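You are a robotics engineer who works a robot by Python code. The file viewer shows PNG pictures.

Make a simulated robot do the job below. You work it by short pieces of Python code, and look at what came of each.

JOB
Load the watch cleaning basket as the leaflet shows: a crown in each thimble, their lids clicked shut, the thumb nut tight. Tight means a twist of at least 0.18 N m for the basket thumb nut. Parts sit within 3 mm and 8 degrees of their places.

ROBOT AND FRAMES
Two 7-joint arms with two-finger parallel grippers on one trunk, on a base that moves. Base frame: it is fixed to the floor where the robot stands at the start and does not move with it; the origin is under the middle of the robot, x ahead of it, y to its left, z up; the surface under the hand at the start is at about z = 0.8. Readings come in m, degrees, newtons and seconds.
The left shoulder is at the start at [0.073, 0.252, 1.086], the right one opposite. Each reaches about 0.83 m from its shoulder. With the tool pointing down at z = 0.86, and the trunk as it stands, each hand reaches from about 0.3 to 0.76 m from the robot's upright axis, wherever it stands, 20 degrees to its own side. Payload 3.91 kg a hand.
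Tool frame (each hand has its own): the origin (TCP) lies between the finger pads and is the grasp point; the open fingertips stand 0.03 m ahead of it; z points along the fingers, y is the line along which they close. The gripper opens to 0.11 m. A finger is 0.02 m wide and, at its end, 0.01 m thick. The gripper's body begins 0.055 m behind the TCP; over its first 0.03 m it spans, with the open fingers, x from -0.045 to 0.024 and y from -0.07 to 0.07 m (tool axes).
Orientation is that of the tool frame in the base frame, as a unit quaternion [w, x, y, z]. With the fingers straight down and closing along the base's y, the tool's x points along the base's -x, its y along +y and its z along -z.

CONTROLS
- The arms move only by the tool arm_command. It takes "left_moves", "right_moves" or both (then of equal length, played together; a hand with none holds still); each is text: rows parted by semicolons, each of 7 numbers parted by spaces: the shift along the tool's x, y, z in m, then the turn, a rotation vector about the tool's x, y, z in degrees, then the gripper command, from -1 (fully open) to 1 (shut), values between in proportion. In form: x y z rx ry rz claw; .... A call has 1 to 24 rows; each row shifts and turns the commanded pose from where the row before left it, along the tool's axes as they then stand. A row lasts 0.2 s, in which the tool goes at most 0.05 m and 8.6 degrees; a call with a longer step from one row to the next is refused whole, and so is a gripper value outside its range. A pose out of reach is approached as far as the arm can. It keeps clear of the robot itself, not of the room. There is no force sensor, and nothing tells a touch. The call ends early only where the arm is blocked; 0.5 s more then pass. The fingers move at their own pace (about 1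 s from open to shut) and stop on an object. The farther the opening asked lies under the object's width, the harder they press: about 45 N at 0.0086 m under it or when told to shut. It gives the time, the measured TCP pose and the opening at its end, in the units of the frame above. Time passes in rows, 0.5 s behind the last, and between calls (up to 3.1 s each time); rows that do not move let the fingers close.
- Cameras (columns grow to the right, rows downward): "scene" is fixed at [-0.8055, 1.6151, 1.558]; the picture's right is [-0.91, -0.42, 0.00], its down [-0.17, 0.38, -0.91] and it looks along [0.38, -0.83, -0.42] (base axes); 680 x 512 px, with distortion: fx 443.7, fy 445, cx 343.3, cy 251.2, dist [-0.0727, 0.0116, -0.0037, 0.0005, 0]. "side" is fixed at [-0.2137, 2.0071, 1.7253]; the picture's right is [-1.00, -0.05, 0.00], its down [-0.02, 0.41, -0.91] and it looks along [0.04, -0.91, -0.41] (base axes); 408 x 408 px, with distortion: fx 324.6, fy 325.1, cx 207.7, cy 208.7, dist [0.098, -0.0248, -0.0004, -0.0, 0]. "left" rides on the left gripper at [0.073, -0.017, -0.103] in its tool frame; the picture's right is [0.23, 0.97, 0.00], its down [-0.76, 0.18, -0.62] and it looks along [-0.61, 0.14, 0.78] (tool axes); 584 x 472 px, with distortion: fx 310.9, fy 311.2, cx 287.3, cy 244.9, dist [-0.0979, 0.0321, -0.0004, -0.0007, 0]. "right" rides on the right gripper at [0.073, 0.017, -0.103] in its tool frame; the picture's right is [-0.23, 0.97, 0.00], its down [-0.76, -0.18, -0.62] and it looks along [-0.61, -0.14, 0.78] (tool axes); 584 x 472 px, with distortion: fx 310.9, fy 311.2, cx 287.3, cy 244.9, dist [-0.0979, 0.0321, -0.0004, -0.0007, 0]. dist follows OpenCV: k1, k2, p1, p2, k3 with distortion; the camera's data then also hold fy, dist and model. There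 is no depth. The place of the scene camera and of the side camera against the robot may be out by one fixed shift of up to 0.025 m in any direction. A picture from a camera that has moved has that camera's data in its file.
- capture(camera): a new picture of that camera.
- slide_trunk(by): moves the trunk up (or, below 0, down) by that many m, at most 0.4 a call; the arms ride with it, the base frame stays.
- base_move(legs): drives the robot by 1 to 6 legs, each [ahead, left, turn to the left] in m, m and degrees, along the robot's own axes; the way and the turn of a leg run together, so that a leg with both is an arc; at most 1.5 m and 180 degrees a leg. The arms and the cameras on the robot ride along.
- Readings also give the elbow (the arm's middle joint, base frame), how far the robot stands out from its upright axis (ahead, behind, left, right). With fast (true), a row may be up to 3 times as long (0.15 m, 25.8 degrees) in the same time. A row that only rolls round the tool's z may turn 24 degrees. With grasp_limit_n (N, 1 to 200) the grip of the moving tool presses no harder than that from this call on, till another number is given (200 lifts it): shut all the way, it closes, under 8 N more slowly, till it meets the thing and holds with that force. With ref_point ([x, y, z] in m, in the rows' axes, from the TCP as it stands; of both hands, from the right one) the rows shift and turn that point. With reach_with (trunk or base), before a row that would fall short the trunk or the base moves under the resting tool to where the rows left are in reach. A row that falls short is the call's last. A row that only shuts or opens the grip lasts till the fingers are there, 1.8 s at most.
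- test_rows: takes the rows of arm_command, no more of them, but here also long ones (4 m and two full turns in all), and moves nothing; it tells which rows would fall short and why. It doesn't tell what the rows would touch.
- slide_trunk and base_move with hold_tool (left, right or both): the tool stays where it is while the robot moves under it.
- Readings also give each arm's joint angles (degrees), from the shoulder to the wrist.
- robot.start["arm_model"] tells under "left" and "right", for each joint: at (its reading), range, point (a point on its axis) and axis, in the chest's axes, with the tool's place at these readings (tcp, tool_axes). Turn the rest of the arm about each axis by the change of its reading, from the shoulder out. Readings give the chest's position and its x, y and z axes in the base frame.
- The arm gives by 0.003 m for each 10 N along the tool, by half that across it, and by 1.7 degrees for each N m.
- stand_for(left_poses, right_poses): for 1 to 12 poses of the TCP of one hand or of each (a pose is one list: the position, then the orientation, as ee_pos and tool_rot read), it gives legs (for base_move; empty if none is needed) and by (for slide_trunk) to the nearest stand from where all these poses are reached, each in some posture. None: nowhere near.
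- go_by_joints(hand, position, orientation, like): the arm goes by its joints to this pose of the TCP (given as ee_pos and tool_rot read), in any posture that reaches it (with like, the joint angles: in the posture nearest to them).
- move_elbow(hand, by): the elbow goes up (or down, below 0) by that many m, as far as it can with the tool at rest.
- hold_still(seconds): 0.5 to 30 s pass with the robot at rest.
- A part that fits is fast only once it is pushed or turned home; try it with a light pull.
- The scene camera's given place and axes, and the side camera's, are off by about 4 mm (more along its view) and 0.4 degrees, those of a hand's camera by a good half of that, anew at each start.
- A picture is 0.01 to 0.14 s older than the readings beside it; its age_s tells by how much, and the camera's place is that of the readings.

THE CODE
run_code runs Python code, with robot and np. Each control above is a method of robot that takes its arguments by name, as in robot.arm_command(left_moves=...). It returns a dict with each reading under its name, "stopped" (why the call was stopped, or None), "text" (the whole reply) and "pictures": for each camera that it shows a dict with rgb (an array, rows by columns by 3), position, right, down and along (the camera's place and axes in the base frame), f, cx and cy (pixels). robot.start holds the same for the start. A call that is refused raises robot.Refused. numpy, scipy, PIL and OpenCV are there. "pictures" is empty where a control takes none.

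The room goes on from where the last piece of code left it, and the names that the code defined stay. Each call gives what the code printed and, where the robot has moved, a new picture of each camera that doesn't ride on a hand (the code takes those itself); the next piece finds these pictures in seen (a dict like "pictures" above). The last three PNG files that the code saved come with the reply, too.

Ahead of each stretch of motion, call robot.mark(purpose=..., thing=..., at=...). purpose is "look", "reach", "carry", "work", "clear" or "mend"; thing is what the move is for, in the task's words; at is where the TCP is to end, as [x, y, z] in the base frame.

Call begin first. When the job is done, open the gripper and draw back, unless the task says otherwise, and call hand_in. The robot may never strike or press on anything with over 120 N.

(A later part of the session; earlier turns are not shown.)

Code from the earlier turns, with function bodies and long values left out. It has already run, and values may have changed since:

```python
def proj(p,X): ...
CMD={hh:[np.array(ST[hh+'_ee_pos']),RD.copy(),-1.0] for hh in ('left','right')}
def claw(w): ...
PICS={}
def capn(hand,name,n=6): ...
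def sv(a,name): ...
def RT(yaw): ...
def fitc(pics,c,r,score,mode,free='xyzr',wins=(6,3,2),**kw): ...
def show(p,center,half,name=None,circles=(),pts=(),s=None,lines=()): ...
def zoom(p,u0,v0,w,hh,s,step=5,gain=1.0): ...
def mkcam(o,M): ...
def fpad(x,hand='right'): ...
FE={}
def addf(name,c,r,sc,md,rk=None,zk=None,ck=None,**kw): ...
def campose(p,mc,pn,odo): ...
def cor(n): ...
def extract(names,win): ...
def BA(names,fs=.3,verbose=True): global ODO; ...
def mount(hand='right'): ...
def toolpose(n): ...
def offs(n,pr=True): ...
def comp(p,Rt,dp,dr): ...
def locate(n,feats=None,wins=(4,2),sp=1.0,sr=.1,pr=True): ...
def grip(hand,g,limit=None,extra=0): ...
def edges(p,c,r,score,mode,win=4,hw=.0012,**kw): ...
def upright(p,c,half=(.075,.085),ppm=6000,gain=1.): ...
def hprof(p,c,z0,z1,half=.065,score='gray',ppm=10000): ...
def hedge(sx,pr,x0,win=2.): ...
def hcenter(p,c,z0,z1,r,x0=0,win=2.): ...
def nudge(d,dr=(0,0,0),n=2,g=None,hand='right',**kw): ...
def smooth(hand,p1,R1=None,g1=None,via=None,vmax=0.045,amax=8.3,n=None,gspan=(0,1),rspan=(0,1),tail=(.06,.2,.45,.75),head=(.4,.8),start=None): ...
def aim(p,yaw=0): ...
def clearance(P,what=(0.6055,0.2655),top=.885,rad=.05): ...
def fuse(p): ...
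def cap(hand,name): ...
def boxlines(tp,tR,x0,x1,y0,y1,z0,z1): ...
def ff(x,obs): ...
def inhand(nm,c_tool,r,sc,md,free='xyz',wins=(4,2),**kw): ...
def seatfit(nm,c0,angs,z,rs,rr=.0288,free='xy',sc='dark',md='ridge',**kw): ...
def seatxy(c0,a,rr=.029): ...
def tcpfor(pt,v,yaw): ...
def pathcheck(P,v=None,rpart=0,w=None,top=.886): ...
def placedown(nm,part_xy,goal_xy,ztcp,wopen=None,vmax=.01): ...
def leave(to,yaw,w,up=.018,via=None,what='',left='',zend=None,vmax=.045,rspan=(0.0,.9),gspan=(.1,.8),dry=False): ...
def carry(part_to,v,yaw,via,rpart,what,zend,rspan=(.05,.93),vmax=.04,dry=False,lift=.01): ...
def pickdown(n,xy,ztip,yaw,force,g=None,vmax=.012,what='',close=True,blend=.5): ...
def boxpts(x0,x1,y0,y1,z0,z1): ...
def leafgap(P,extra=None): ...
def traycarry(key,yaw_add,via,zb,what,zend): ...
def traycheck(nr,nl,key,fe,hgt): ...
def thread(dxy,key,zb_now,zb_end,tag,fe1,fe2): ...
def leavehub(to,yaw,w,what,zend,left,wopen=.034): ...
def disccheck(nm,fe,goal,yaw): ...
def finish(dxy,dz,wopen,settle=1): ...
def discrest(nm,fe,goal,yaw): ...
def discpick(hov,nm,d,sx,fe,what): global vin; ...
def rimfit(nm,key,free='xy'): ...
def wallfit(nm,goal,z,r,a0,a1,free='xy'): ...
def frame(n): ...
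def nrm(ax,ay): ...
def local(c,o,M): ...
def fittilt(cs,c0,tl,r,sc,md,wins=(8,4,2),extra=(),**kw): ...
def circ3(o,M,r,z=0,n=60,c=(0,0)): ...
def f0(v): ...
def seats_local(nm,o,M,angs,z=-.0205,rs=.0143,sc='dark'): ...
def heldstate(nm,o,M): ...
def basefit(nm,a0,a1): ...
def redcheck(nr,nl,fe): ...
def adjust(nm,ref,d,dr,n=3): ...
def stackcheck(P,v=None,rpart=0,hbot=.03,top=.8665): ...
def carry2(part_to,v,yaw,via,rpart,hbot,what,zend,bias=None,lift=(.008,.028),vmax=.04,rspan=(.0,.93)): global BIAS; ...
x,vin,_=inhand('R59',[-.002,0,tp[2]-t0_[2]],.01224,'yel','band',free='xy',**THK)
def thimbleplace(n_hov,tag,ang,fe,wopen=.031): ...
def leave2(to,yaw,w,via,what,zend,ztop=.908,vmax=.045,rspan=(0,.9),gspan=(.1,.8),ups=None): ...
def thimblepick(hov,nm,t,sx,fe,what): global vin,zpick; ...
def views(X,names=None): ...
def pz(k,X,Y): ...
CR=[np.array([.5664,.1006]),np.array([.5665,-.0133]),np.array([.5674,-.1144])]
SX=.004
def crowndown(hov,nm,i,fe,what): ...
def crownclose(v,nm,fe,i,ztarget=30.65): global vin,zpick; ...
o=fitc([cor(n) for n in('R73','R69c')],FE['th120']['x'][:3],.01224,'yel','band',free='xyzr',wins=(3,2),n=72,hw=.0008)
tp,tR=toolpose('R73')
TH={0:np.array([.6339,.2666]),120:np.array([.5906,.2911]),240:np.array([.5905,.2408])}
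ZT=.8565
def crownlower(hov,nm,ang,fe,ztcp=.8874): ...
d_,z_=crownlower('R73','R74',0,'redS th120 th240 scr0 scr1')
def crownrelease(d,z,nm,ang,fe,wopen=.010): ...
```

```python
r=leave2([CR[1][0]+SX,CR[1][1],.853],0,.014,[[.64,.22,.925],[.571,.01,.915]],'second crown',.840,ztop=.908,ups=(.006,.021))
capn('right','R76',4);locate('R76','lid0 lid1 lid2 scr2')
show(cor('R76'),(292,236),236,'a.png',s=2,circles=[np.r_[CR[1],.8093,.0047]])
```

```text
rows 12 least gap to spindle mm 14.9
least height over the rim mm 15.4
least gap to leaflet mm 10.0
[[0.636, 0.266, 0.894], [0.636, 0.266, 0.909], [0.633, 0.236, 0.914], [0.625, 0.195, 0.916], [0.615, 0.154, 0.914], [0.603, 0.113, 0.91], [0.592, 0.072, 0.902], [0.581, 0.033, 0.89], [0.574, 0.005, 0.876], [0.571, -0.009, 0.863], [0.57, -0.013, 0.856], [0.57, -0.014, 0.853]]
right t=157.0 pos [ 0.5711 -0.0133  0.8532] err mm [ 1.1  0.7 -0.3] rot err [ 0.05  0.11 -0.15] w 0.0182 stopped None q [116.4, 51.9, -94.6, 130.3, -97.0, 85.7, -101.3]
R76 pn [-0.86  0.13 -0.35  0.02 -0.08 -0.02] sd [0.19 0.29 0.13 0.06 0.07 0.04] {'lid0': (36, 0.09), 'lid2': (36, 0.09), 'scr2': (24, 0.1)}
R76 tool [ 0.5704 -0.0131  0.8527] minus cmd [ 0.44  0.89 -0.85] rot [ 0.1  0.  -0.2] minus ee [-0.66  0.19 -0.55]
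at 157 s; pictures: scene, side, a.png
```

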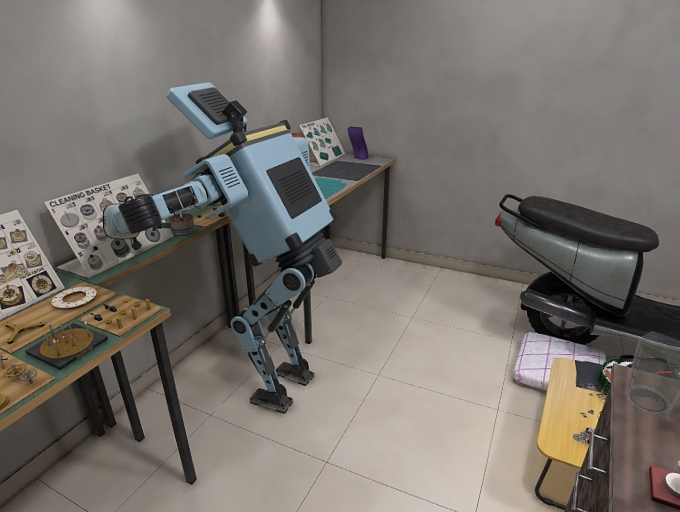

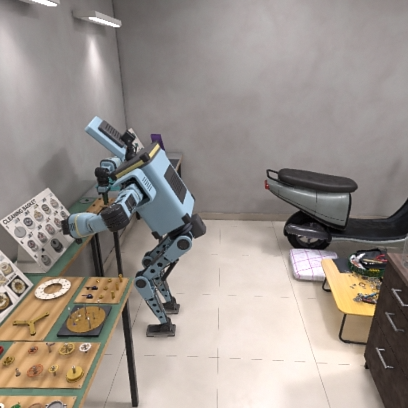

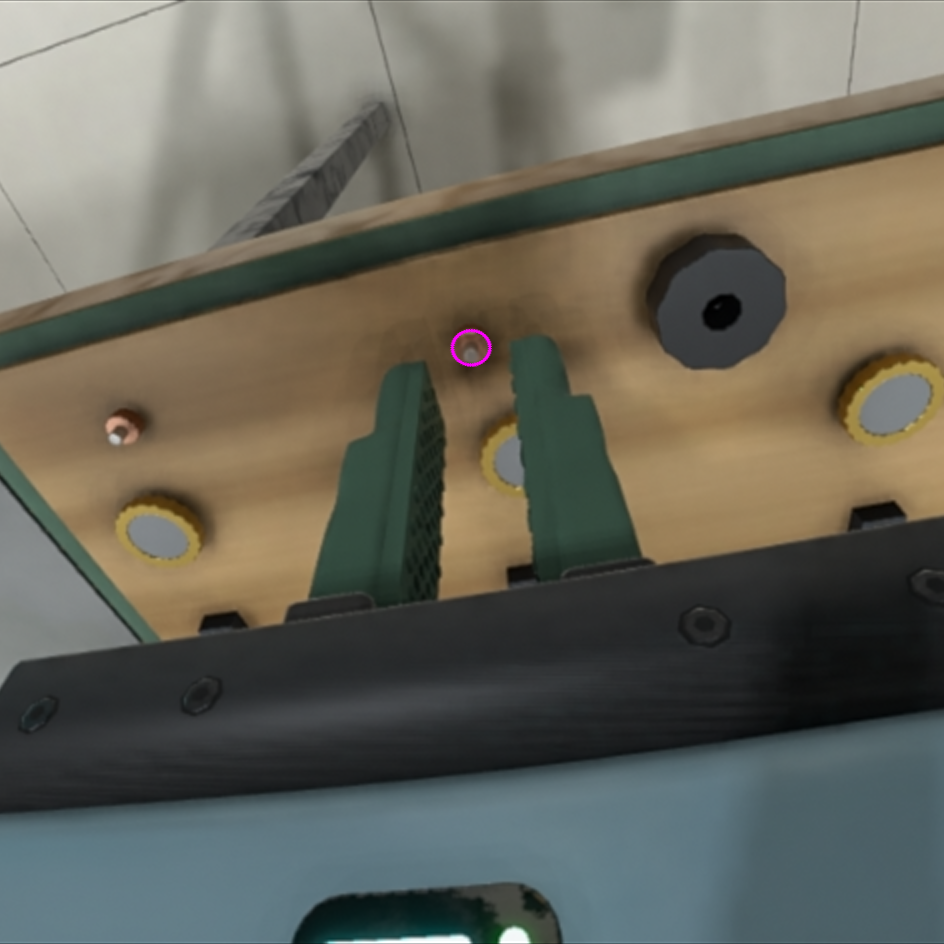

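```python
ZCR=.8399
v=crowndown('R76','R77',1,'lid0 lid2 scr2','second crown')
assert abs(v[1])<.0012 and .0295<v[2]<.033
crownclose(v,'R78','lid0 lid2 scr2',1)
```

```text
right t=157.9 pos [ 0.57   -0.0142  0.8405] err mm [-0.1 -0.  -0.2] rot err [ 0.19  0.12 -0.18] w 0.0145 stopped None q [114.9, 51.9, -95.4, 129.8, -98.9, 84.7, -101.5]
R77 pn [ 0.25  0.27  0.06 -0.03 -0.02 -0.  ] sd [0.17 0.27 0.12 0.05 0.07 0.04] {'lid0': (36, 0.12), 'lid2': (36, 0.08), 'scr2': (24, 0.12)}
R77 tool [ 0.5709 -0.0141  0.8401] minus cmd [ 0.89  0.08 -0.55] rot [ 0.16 -0.03 -0.23] minus ee [ 0.95  0.11 -0.35]
head top in tool mm [ 4.47  0.74 30.85]
right t=159.0 pos [ 0.5701 -0.0139  0.8406] err mm [ 0.  -0.4 -0.1] rot err [ 0.08  0.12 -0.06] w 0.0029 stopped None q [114.9, 51.7, -95.4, 129.8, -99.0, 84.7, -101.3]
R78 pn [ 0.32  0.26 -0.21  0.02 -0.08 -0.09] sd [0.17 0.27 0.12 0.05 0.07 0.04] {'lid0': (36, 0.08), 'lid2': (36, 0.09), 'scr2': (24, 0.16)}
R78 tool [ 0.5705 -0.0131  0.8399] minus cmd [ 0.46  0.34 -0.78] rot [ 0.19 -0.01 -0.19] minus ee [ 0.42  0.78 -0.68]
head top in tool mm [ 4.03 -0.24 30.62]
at 159 s; pictures: scene, side, a.png
```

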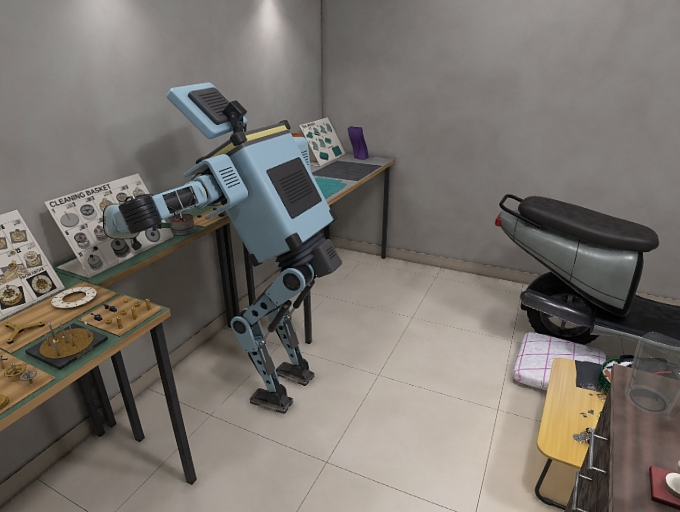

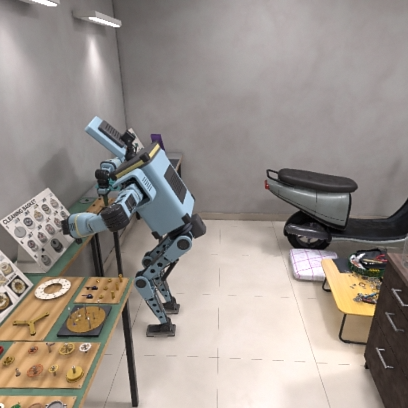

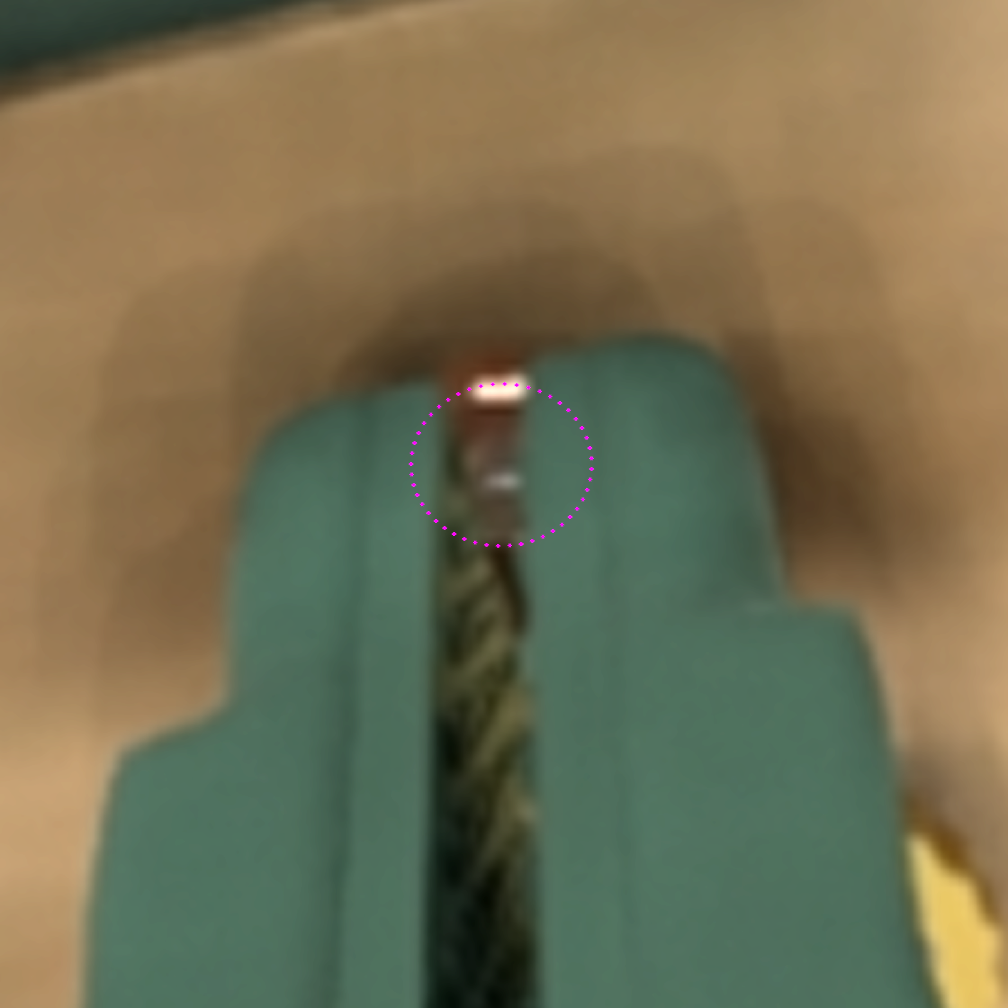

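```python
p0=CMD['right'][0].copy()
r=carry2(np.r_[TH[240],.8755],vin,60,[p0+[0,.005,.085],[.585,.17,.925],[.592,.245,.925]],.005,.036,'second crown',.887,vmax=.04,bias=(.0010,.0012,-.0008))
capn('right','R79',4);locate('R79','redS th0 th120 scr0 scr1')
capn('left','L79',4)
show(cor('R79'),(292,220),120,'a.png',s=4,circles=[FE[f'th{a_}']['x'] for a_ in(0,120,240)])
sv(np.rot90(zoom(PICS['L79'],235,105,90,70,12,gain=1.3),2),'b.png')
tp,tR=toolpose('R79');print('crown',tp+tR@vin,TH[240])
```

```text
rows 13 least gap to spindle mm 11.9
least height over the rim mm 12.9
least gap to leaflet mm 91.8
[[0.57, -0.013, 0.849], [0.57, -0.013, 0.869], [0.571, -0.002, 0.889], [0.573, 0.029, 0.904], [0.576, 0.062, 0.912], [0.579, 0.096, 0.917], [0.582, 0.13, 0.92], [0.585, 0.164, 0.921], [0.588, 0.198, 0.921], [0.59, 0.223, 0.918], [0.591, 0.238, 0.914], [0.592, 0.243, 0.909], [0.592, 0.243, 0.907]]
right t=161.9 pos [0.5938 0.2426 0.9052] err mm [ 2.3 -0.5 -1.7] rot err [ 0.25  0.11 -0.05] w 0.0029 stopped None q [122.2, 5.4, -90.1, 100.0, -88.5, 89.6, -145.6]
R79 pn [-0.1   1.88  0.39 -0.16  0.13  0.01] sd [0.15 0.18 0.1  0.05 0.05 0.03] {'redS': (49, 0.18), 'th120': (27, 0.13), 'scr0': (17, 0.07), 'scr1': (24, 0.07)}
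R79 tool [0.5932 0.2445 0.9052] minus cmd [ 1.64  1.37 -1.73] rot [ 0.12  0.28 -0.01] minus ee [-0.64  1.86 -0.01]
crown [0.591  0.241  0.8746] [0.5905 0.2408]
at 162 s; pictures: scene, side, a.png, b.png
```

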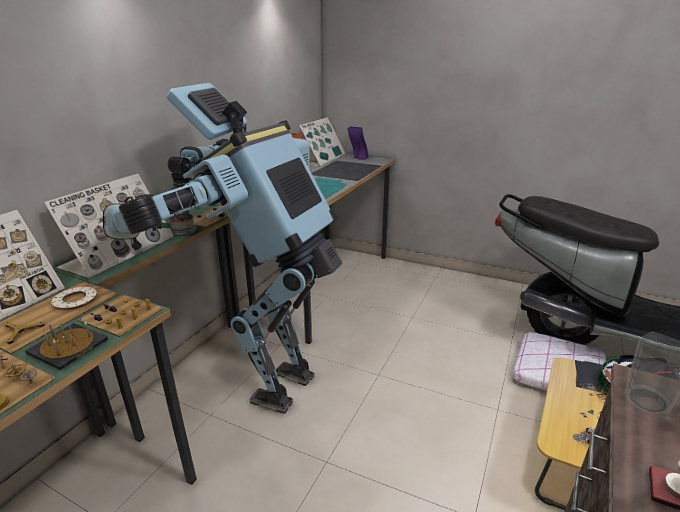

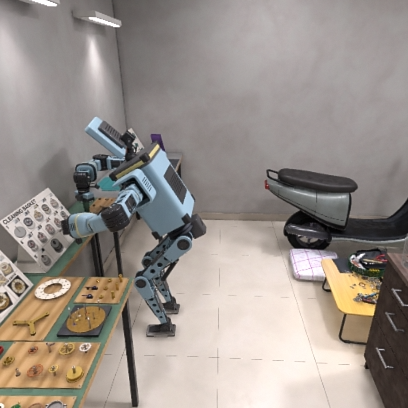

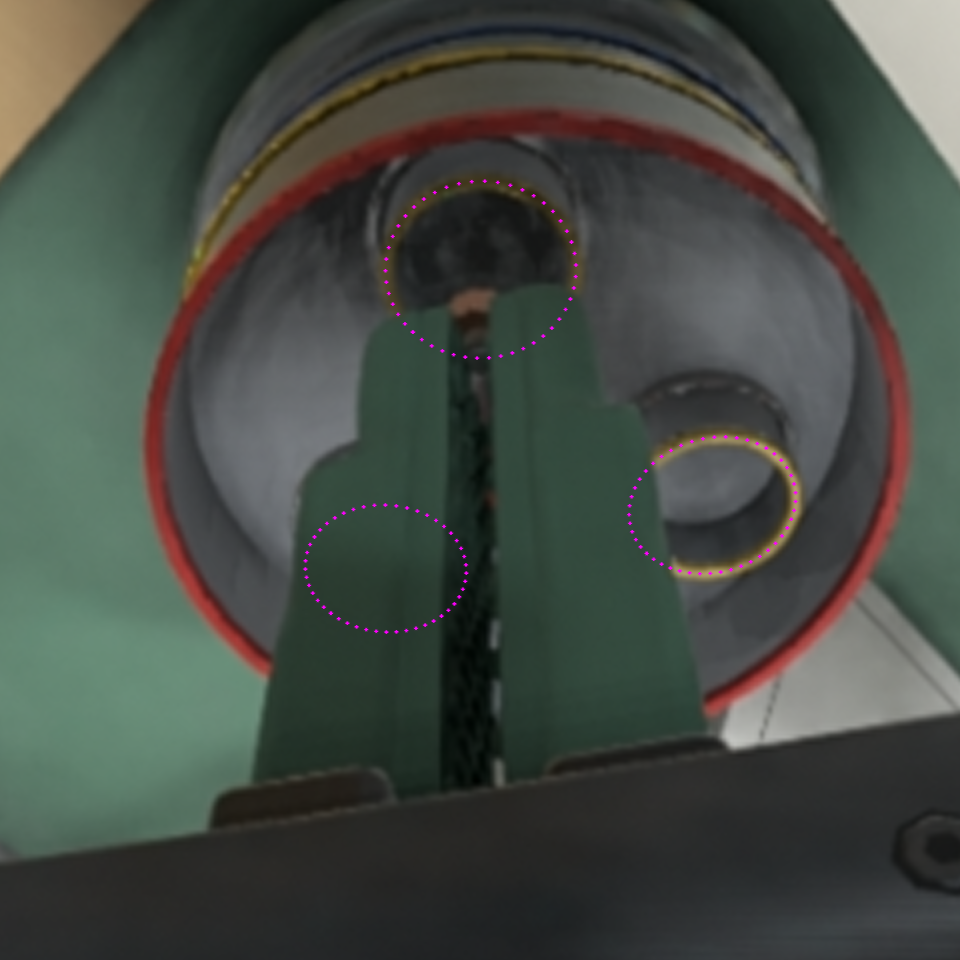

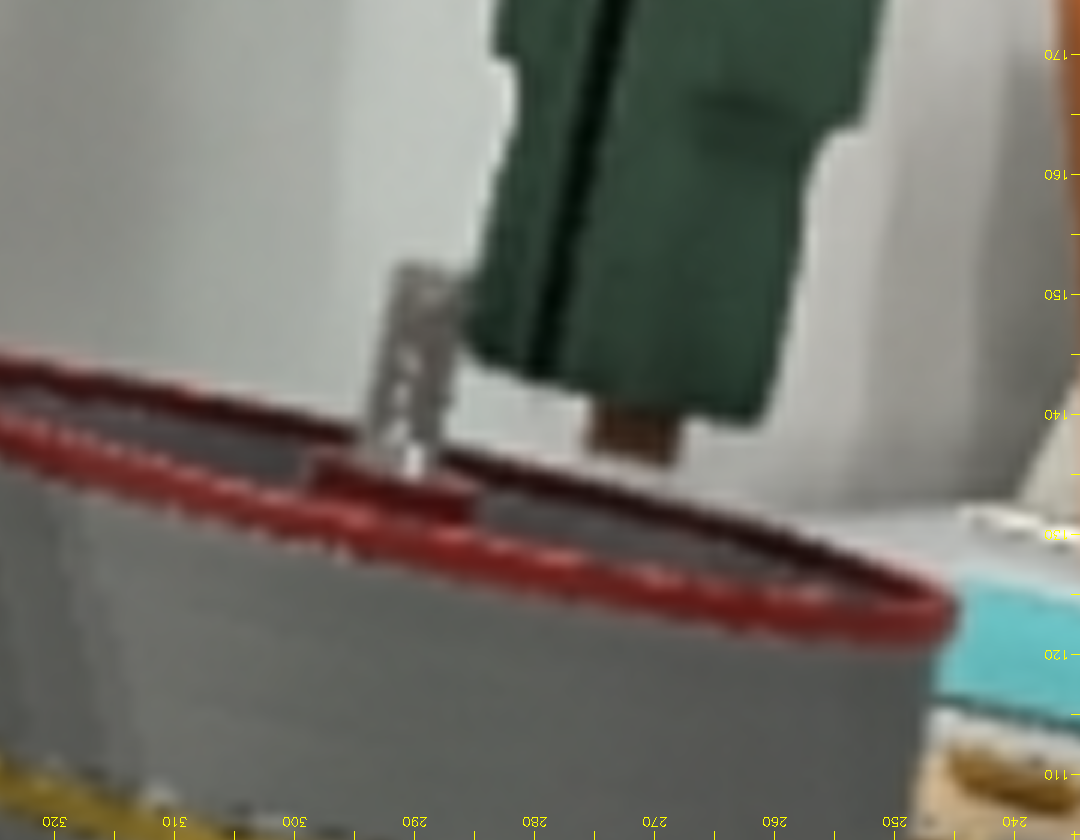

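```python
d_,z_=crownlower('R79','R80',240,'redS th120 scr0 scr1',ztcp=.8871)
assert np.hypot(*d_)<2 and z_>.8862
crownrelease(d_,z_,'R81',240,'redS th120 scr0 scr1',wopen=.012)
```

```text
right t=162.8 pos [0.5919 0.243  0.8874] err mm [ 0.8  0.1 -1.4] rot err [ 0.15  0.06 -0.05] w 0.0029 stopped None q [120.7, 5.5, -91.5, 100.2, -90.2, 88.4, -145.3]
R80 pn [ 0.42  1.29  0.77 -0.15  0.24  0.01] sd [0.13 0.14 0.09 0.05 0.04 0.03] {'redS': (44, 0.16), 'th120': (26, 0.12), 'scr0': (19, 0.17), 'scr1': (24, 0.11)}
R80 tool [0.5923 0.2437 0.8882] minus cmd [ 1.25  0.77 -0.67] rot [ 0.07  0.27 -0.04] minus ee [0.43 0.68 0.75]
to go [0.32 0.6 ] tcp z 0.8882 tips over rim mm 1.65 tilt [-0.27  0.03]
right t=163.9 pos [0.5912 0.2452 0.8876] err mm [-0.2  1.7  0.1] rot err [ 0.31  0.02 -0.05] w 0.0122 stopped None q [120.6, 5.3, -91.5, 100.0, -90.3, 88.3, -145.4]
R81 pn [ 1.92  0.69 -0.04 -0.21  0.19  0.02] sd [0.13 0.15 0.09 0.05 0.04 0.03] {'redS': (42, 0.23), 'th120': (18, 0.09), 'scr0': (15, 0.06), 'scr1': (24, 0.09)}
R81 tool [0.5927 0.2449 0.8874] minus cmd [ 1.33  1.36 -0.09] rot [ 0.09  0.27 -0.04] minus ee [ 1.54 -0.33 -0.22]
at 164 s; pictures: scene, side, a.png
```

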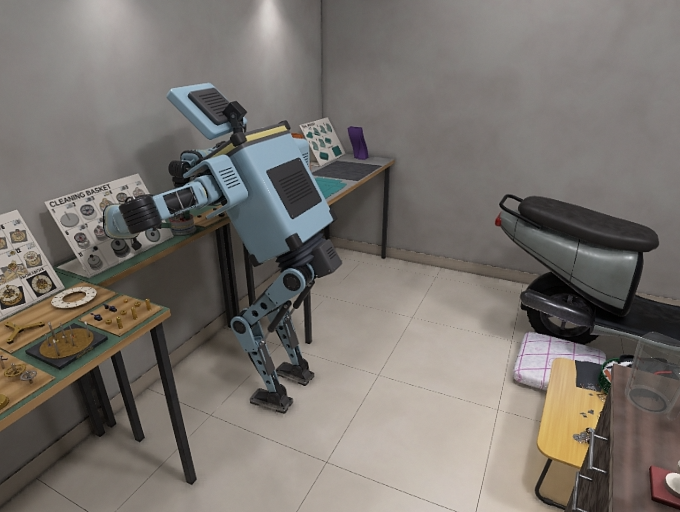

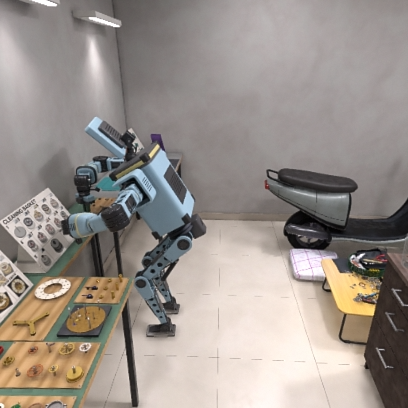

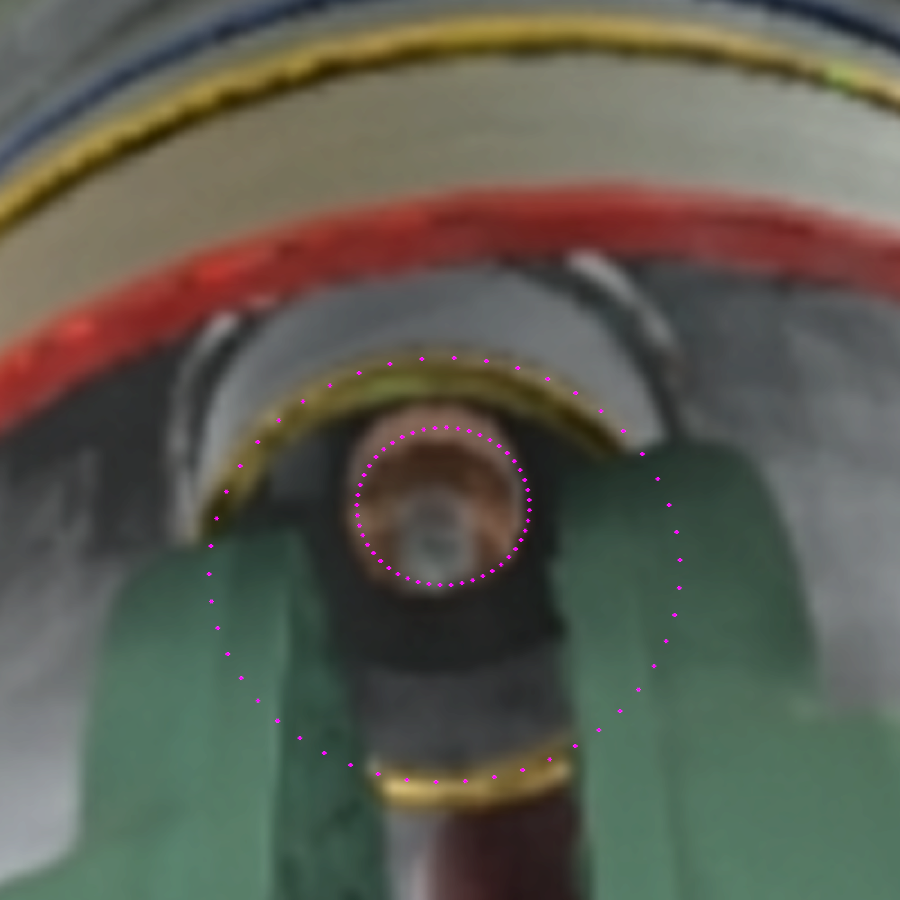

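```python
r=leave2([CR[2][0]+SX,CR[2][1],.853],0,.012,[[.588,.19,.922],[.572,-.09,.91]],'third crown',.840,ztop=.906,ups=(.006,.019))
capn('right','R82',4);locate('R82','lid1 lid2 scr2 scr3')
show(cor('R82'),(292,236),236,'a.png',s=2,circles=[np.r_[CR[2],.8093,.0047]])
```

```text
rows 14 least gap to spindle mm 12.4
least height over the rim mm 11.7
least gap to leaflet mm 87.1
[[0.591, 0.244, 0.893], [0.591, 0.244, 0.906], [0.59, 0.215, 0.911], [0.587, 0.175, 0.913], [0.585, 0.134, 0.912], [0.583, 0.094, 0.91], [0.58, 0.053, 0.907], [0.578, 0.013, 0.902], [0.576, -0.027, 0.895], [0.574, -0.066, 0.885], [0.572, -0.094, 0.873], [0.571, -0.109, 0.862], [0.571, -0.114, 0.856], [0.571, -0.115, 0.853]]
right t=167.0 pos [ 0.5712 -0.1131  0.8528] err mm [ 0.3  2.  -0.7] rot err [ 0.05 -0.23  0.08] w 0.0122 stopped None q [115.7, 69.7, -94.1, 130.2, -97.0, 84.7, -119.2]
R82 pn [-0.03  0.01 -0.44  0.03  0.01  0.03] sd [0.24 0.31 0.17 0.08 0.09 0.04] {'lid1': (36, 0.08), 'scr2': (24, 0.14)}
R82 tool [ 0.5713 -0.1136  0.8523] minus cmd [ 0.41  1.51 -1.21] rot [-0.05 -0.1   0.  ] minus ee [ 0.11 -0.49 -0.51]
at 167 s; pictures: scene, side, a.png
```

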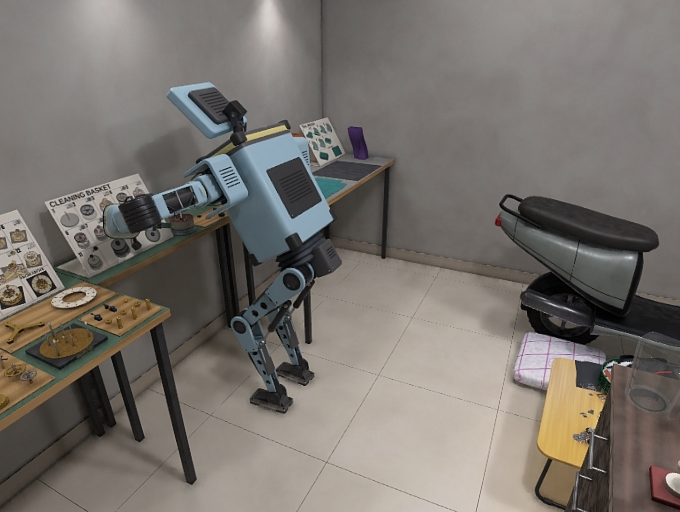

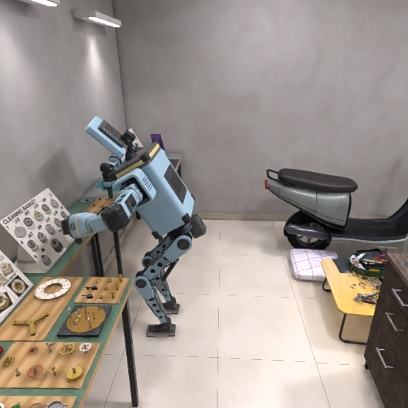

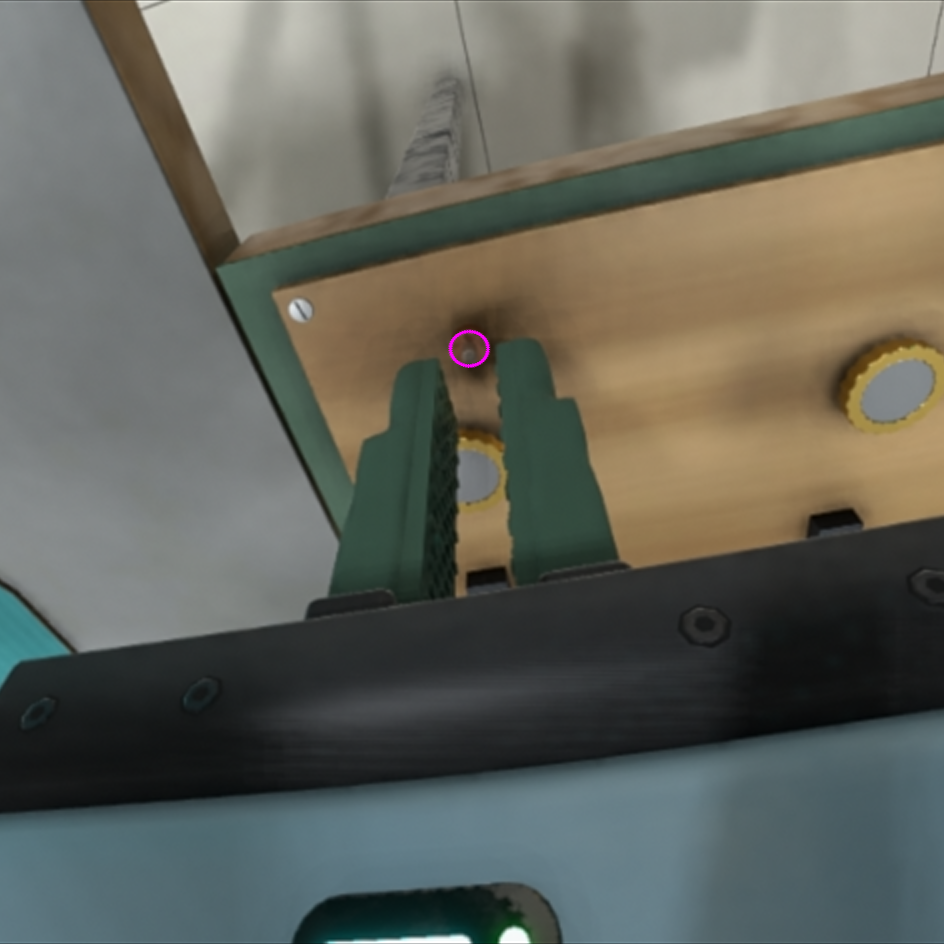

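```python
v=crowndown('R82','R83',2,'lid1 lid2 scr2','third crown')
assert abs(v[1])<.0015 and .0295<v[2]<.033
crownclose(v,'R84','lid1 scr2',2)
```

```text
right t=167.9 pos [ 0.5697 -0.1141  0.8392] err mm [-1.3  1.7 -1.8] rot err [-0.   -0.28  0.16] w 0.0122 stopped None q [114.1, 69.7, -94.8, 129.9, -98.8, 83.4, -119.3]
R83 pn [ 0.36 -0.56  0.42  0.01 -0.02  0.06] sd [0.21 0.29 0.18 0.08 0.09 0.04] {'lid1': (36, 0.09), 'scr2': (24, 0.15)}
R83 tool [ 0.5706 -0.1151  0.8397] minus cmd [-0.39  0.67 -1.31] rot [-0.11 -0.15  0.09] minus ee [ 0.89 -1.01  0.5 ]
head top in tool mm [ 3.24  0.78 30.39]
right t=169.0 pos [ 0.57   -0.1144  0.8402] err mm [-1.   0.6 -0.8] rot err [0.11 0.18 0.27] w 0.0029 stopped None q [114.1, 69.6, -94.6, 129.7, -98.5, 83.2, -119.5]
R84 pn [ 0.63 -0.44 -0.46  0.02 -0.02  0.06] sd [0.22 0.29 0.18 0.08 0.09 0.04] {'lid1': (36, 0.09), 'scr2': (24, 0.17)}
R84 tool [ 0.5713 -0.1144  0.84  ] minus cmd [ 0.32  0.58 -1.03] rot [ 0.12 -0.06  0.07] minus ee [ 1.3  -0.01 -0.22]
head top in tool mm [ 3.9  -0.05 30.68]
at 169 s; pictures: scene, side, a.png
```

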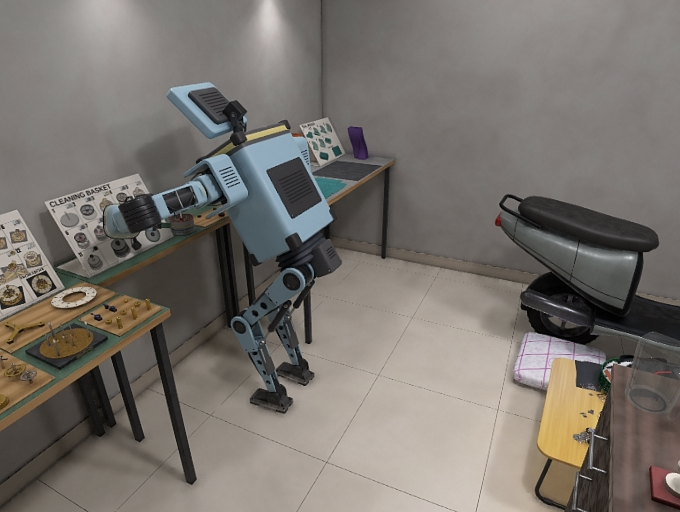

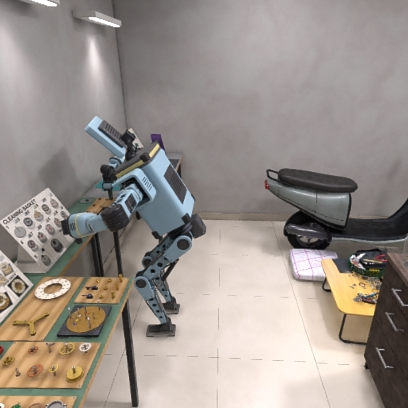

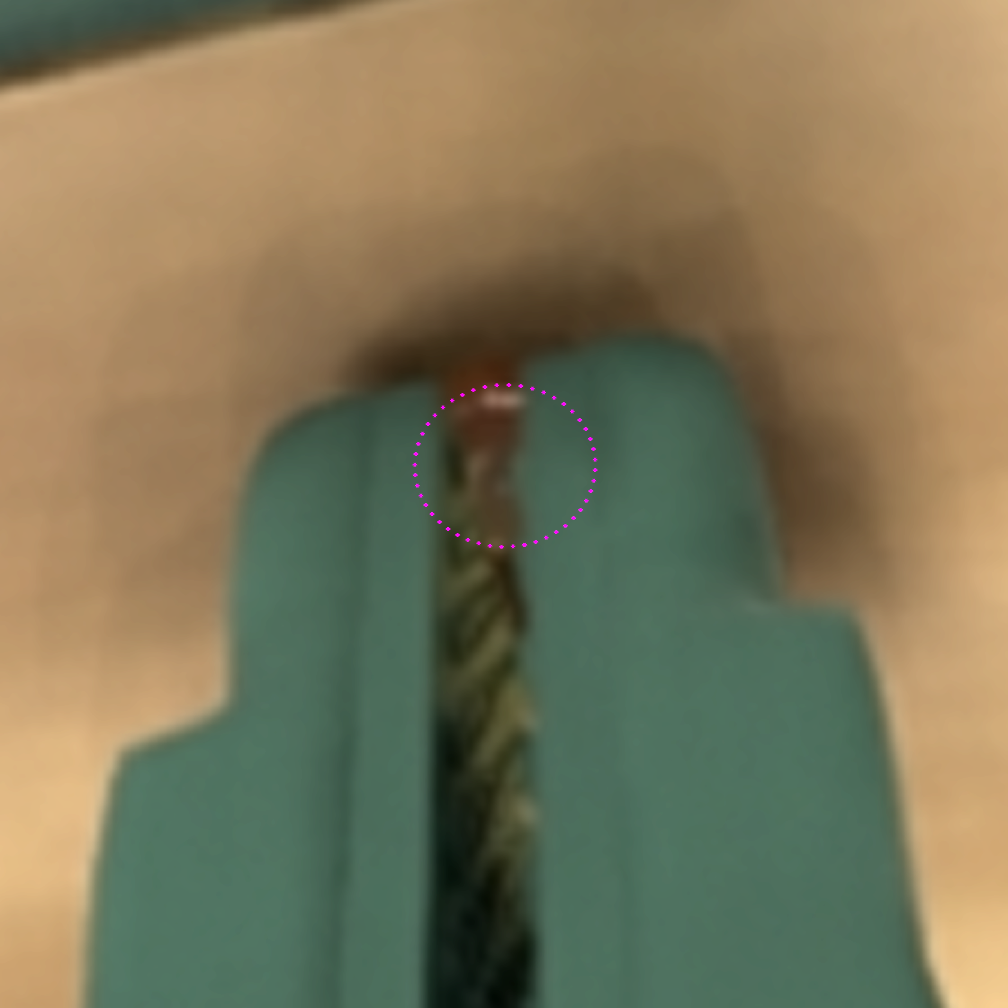

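```python
p0=CMD['right'][0].copy();vin[0]=.0036
r=carry2(np.r_[TH[120],.8755],vin,-60,[p0+[0,.005,.09],[.578,.15,.925],[.578,.305,.95]],.005,.036,'third crown',.887,vmax=.04,bias=(.0012,.0007,-.0016))
capn('right','R85',4);locate('R85','redS th0 th240 scr0')
capn('left','L85',4)
show(cor('R85'),(292,220),120,'a.png',s=4,circles=[FE[f'th{a_}']['x'] for a_ in(0,120,240)])
sv(np.rot90(zoom(PICS['L85'],235,105,90,70,12,gain=1.3),2),'b.png')
tp,tR=toolpose('R85');print('crown',tp+tR@vin,TH[120])
```

```text
rows 16 least gap to spindle mm 8.8
least height over the rim mm 27.9
least gap to leaflet mm 39.3
[[0.571, -0.115, 0.849], [0.571, -0.115, 0.869], [0.571, -0.099, 0.89], [0.572, -0.063, 0.904], [0.573, -0.026, 0.913], [0.574, 0.013, 0.919], [0.575, 0.051, 0.923], [0.576, 0.09, 0.926], [0.577, 0.129, 0.929], [0.578, 0.167, 0.931], [0.58, 0.206, 0.931], [0.582, 0.245, 0.93], [0.584, 0.274, 0.926], [0.588, 0.288, 0.917], [0.591, 0.288, 0.91], [0.591, 0.287, 0.908]]
right t=172.5 pos [0.5922 0.2887 0.906 ] err mm [ 1.   1.4 -1.8] rot err [-0.01 -0.1   0.1 ] w 0.003 stopped None q [123.7, -2.4, -91.9, 91.8, -86.9, 87.9, -26.1]
R85 pn [-0.03 -0.3   0.74  0.06  0.1   0.01] sd [0.19 0.18 0.21 0.06 0.06 0.06] {'redS': (49, 0.12), 'th0': (25, 0.3), 'scr0': (24, 0.06)}
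R85 tool [0.5923 0.2881 0.9064] minus cmd [ 1.13  0.81 -1.43] rot [-0.04 -0.    0.13] minus ee [ 0.13 -0.61  0.35]
crown [0.5905 0.2911 0.8757] [0.5906 0.2911]
at 173 s; pictures: scene, side, a.png, b.png
```

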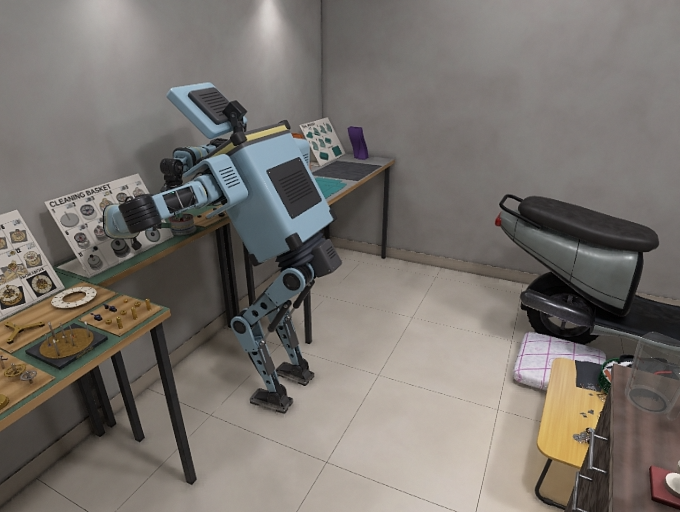

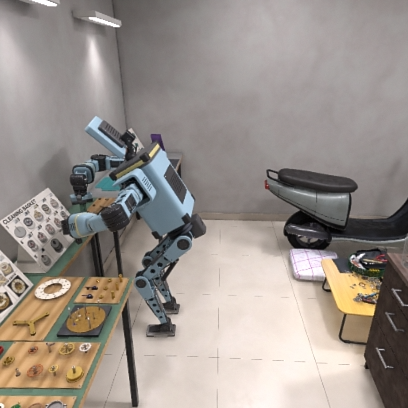

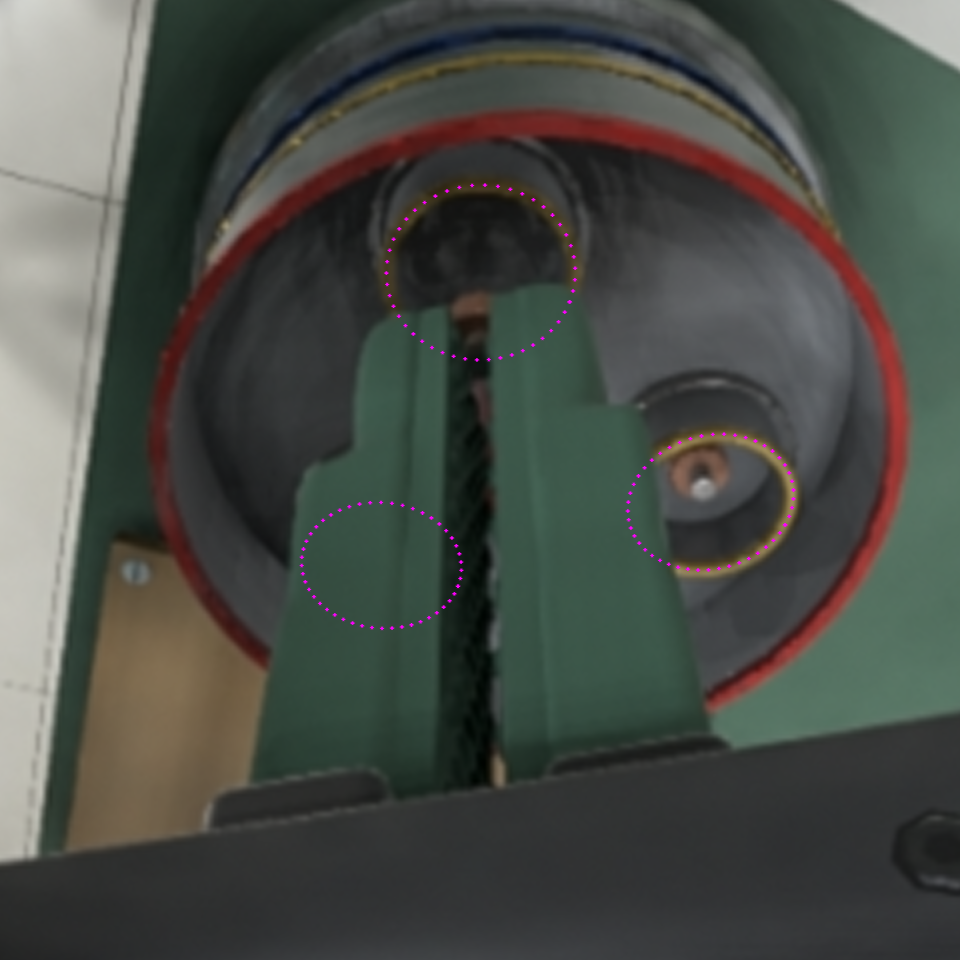

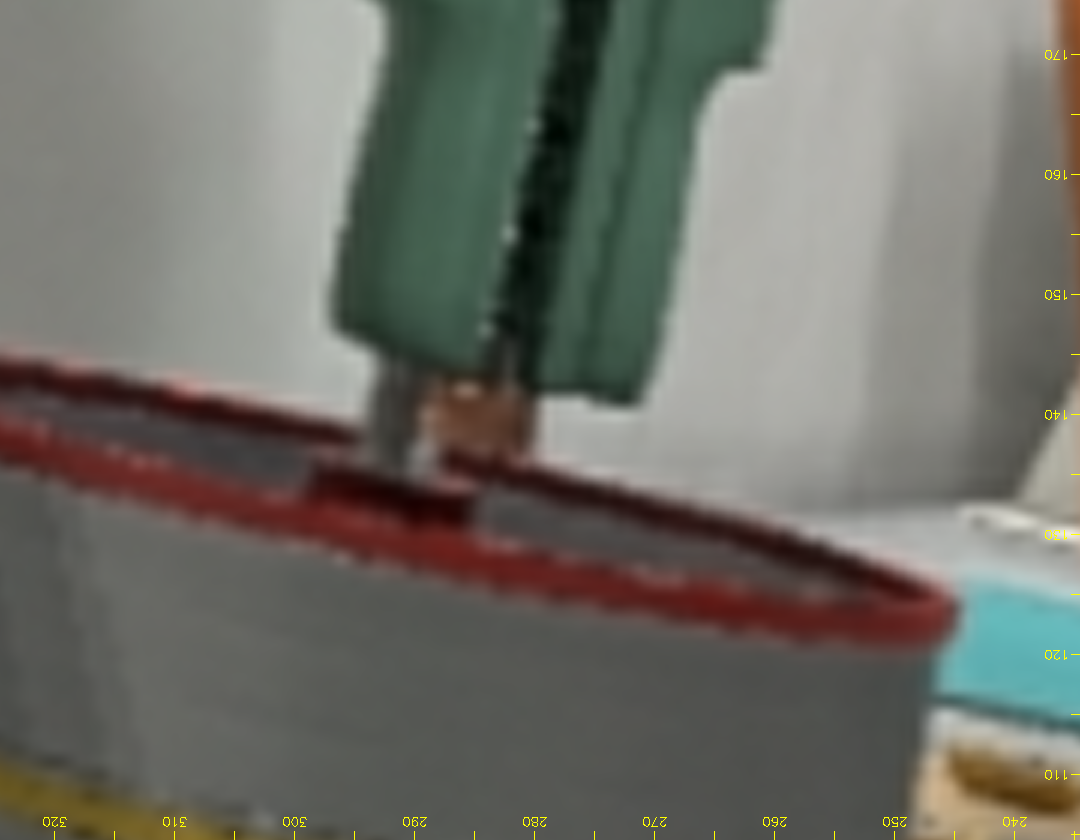

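```python
d_,z_=crownlower('R85','R86',120,'redS th0 scr0',ztcp=.8868)
assert np.hypot(*d_)<2 and z_>.8860
crownrelease(d_,z_,'R87',120,'redS th0 scr0',wopen=.012)
```

```text
right t=173.5 pos [0.5917 0.2883 0.888 ] err mm [ 0.4  1.1 -0.2] rot err [-0.01 -0.1   0.1 ] w 0.003 stopped None q [122.1, -2.5, -93.4, 91.8, -88.6, 86.5, -26.0]
R86 pn [ 0.79  0.21 -0.31  0.07  0.16 -0.01] sd [0.17 0.15 0.19 0.06 0.06 0.06] {'redS': (44, 0.16), 'th0': (26, 0.49), 'scr0': (24, 0.09)}
R86 tool [0.5922 0.2885 0.8875] minus cmd [ 0.93  1.24 -0.73] rot [-0.    0.05  0.17] minus ee [ 0.5   0.18 -0.5 ]
to go [ 0.24 -0.46] tcp z 0.8875 tips over rim mm 1.0 tilt [-0.04 -0.05]
right t=174.6 pos [0.5906 0.2873 0.8871] err mm [-0.9  0.5 -0.4] rot err [ 0.09 -0.16  0.1 ] w 0.012 stopped None q [122.0, -2.3, -93.4, 92.1, -88.7, 86.4, -25.9]
R87 pn [ 0.66  0.36  0.28 -0.01  0.1   0.05] sd [0.17 0.14 0.2  0.06 0.06 0.06] {'redS': (42, 0.16), 'th0': (18, 0.61), 'scr0': (24, 0.1)}
R87 tool [0.5918 0.2875 0.8873] minus cmd [ 0.25  0.69 -0.25] rot [ 0.05 -0.01  0.13] minus ee [1.16 0.17 0.17]
at 175 s; pictures: scene, side, a.png
```

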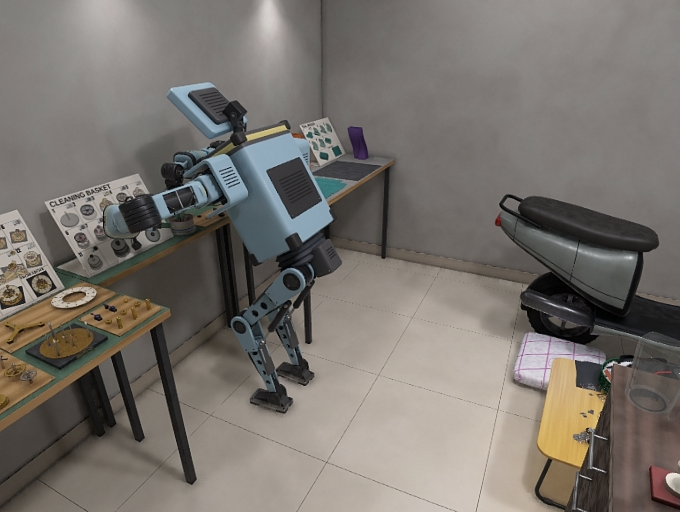

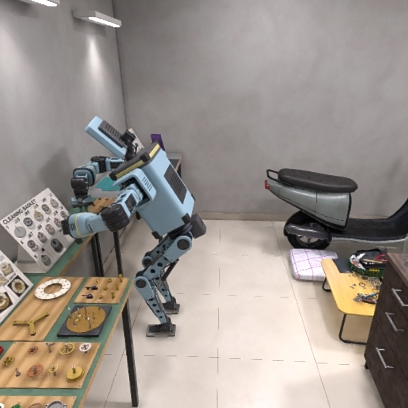

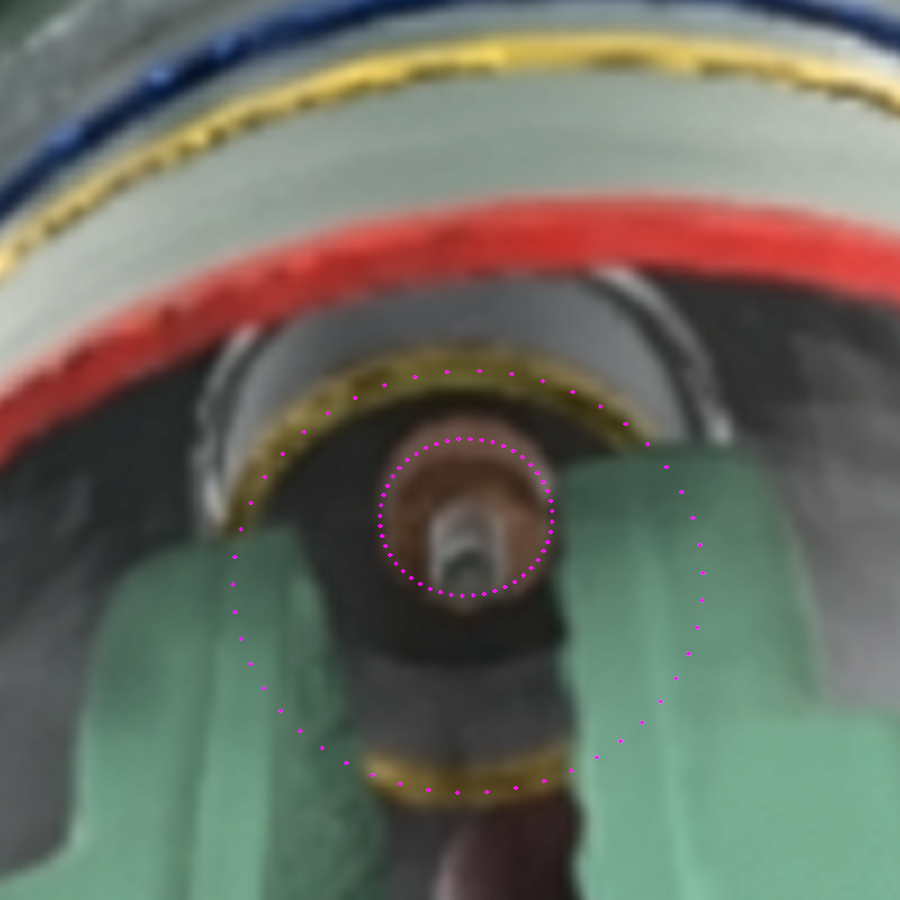

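```python
capn('left','L87',8)
for k in('lid0','lid1','lid2'): print(k,[v for v in views(FE[k]['x'][:3]) if v[2]>40 and v[1]<.3])
p=cor('L87');print(p['position'],[proj(p,FE[k]['x'][:3]).round(1) for k in('lid0','lid1','lid2')])
im,e=upright(p,FE['lid0']['x'][:3],half=(.03,.02),ppm=16000,gain=1.2);sv(im,'a.png')
```

```text
lid0 [('R5', 0.297, 42, 83, 187), ('R6', 0.297, 43, 84, 187), ('R7', 0.288, 43, 84, 187), ('R8', 0.288, 44, 81, 188), ('R9', 0.282, 45, 77, 195), ('R10', 0.24, 56, 20, 249), ('R27', 0.29, 42, 85, 186), ('R28', 0.288, 43, 81, 188), ('R29a', 0.283, 45, 75, 193), ('R29', 0.249, 53, 33, 233), ('R33', 0.253, 49, 20, 187), ('R48', 0.292, 42, 85, 186), ('R49', 0.292, 42, 85, 186), ('R51', 0.222, 44, 87, 235), ('R52', 0.222, 44, 87, 235), ('R56', 0.294, 59, 181, 287), ('R60', 0.273, 44, 47, 165), ('R61', 0.256, 48, 25, 182), ('R73', 0.272, 44, 39, 160), ('R74', 0.258, 47, 25, 173), ('R75', 0.258, 47, 24, 174), ('R76', 0.201, 45, 502, 202), ('R77', 0.192, 48, 517, 213), ('R78', 0.192, 48, 515, 214)]
lid1 [('R31', 0.178, 43, 39, 145), ('R32', 0.178, 43, 39, 145), ('R51', 0.299, 57, 33, 322), ('R52', 0.299, 57, 33, 323), ('R58', 0.243, 51, 72, 249), ('R59', 0.228, 56, 50, 274), ('R70', 0.211, 48, 137, 263), ('R71', 0.205, 51, 132, 277), ('R72', 0.204, 51, 132, 279), ('R72b', 0.204, 51, 132, 279), ('R82', 0.198, 45, 504, 195), ('R83', 0.19, 48, 520, 208), ('R84', 0.19, 48, 518, 207)]
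lid2 [('R36', 0.192, 41, 44, 129), ('R37', 0.182, 44, 26, 140), ('R62', 0.245, 51, 29, 221), ('R67', 0.174, 43, 176, 246), ('R76', 0.216, 49, 134, 268), ('R77', 0.207, 52, 127, 281), ('R78', 0.208, 52, 126, 282)]
[0.4948 0.6    0.8923] [array([[265.1, 100.5]]), array([[249.6, 105.7]]), array([[240.1, 111. ]])]
at 175 s; pictures: a.png
```

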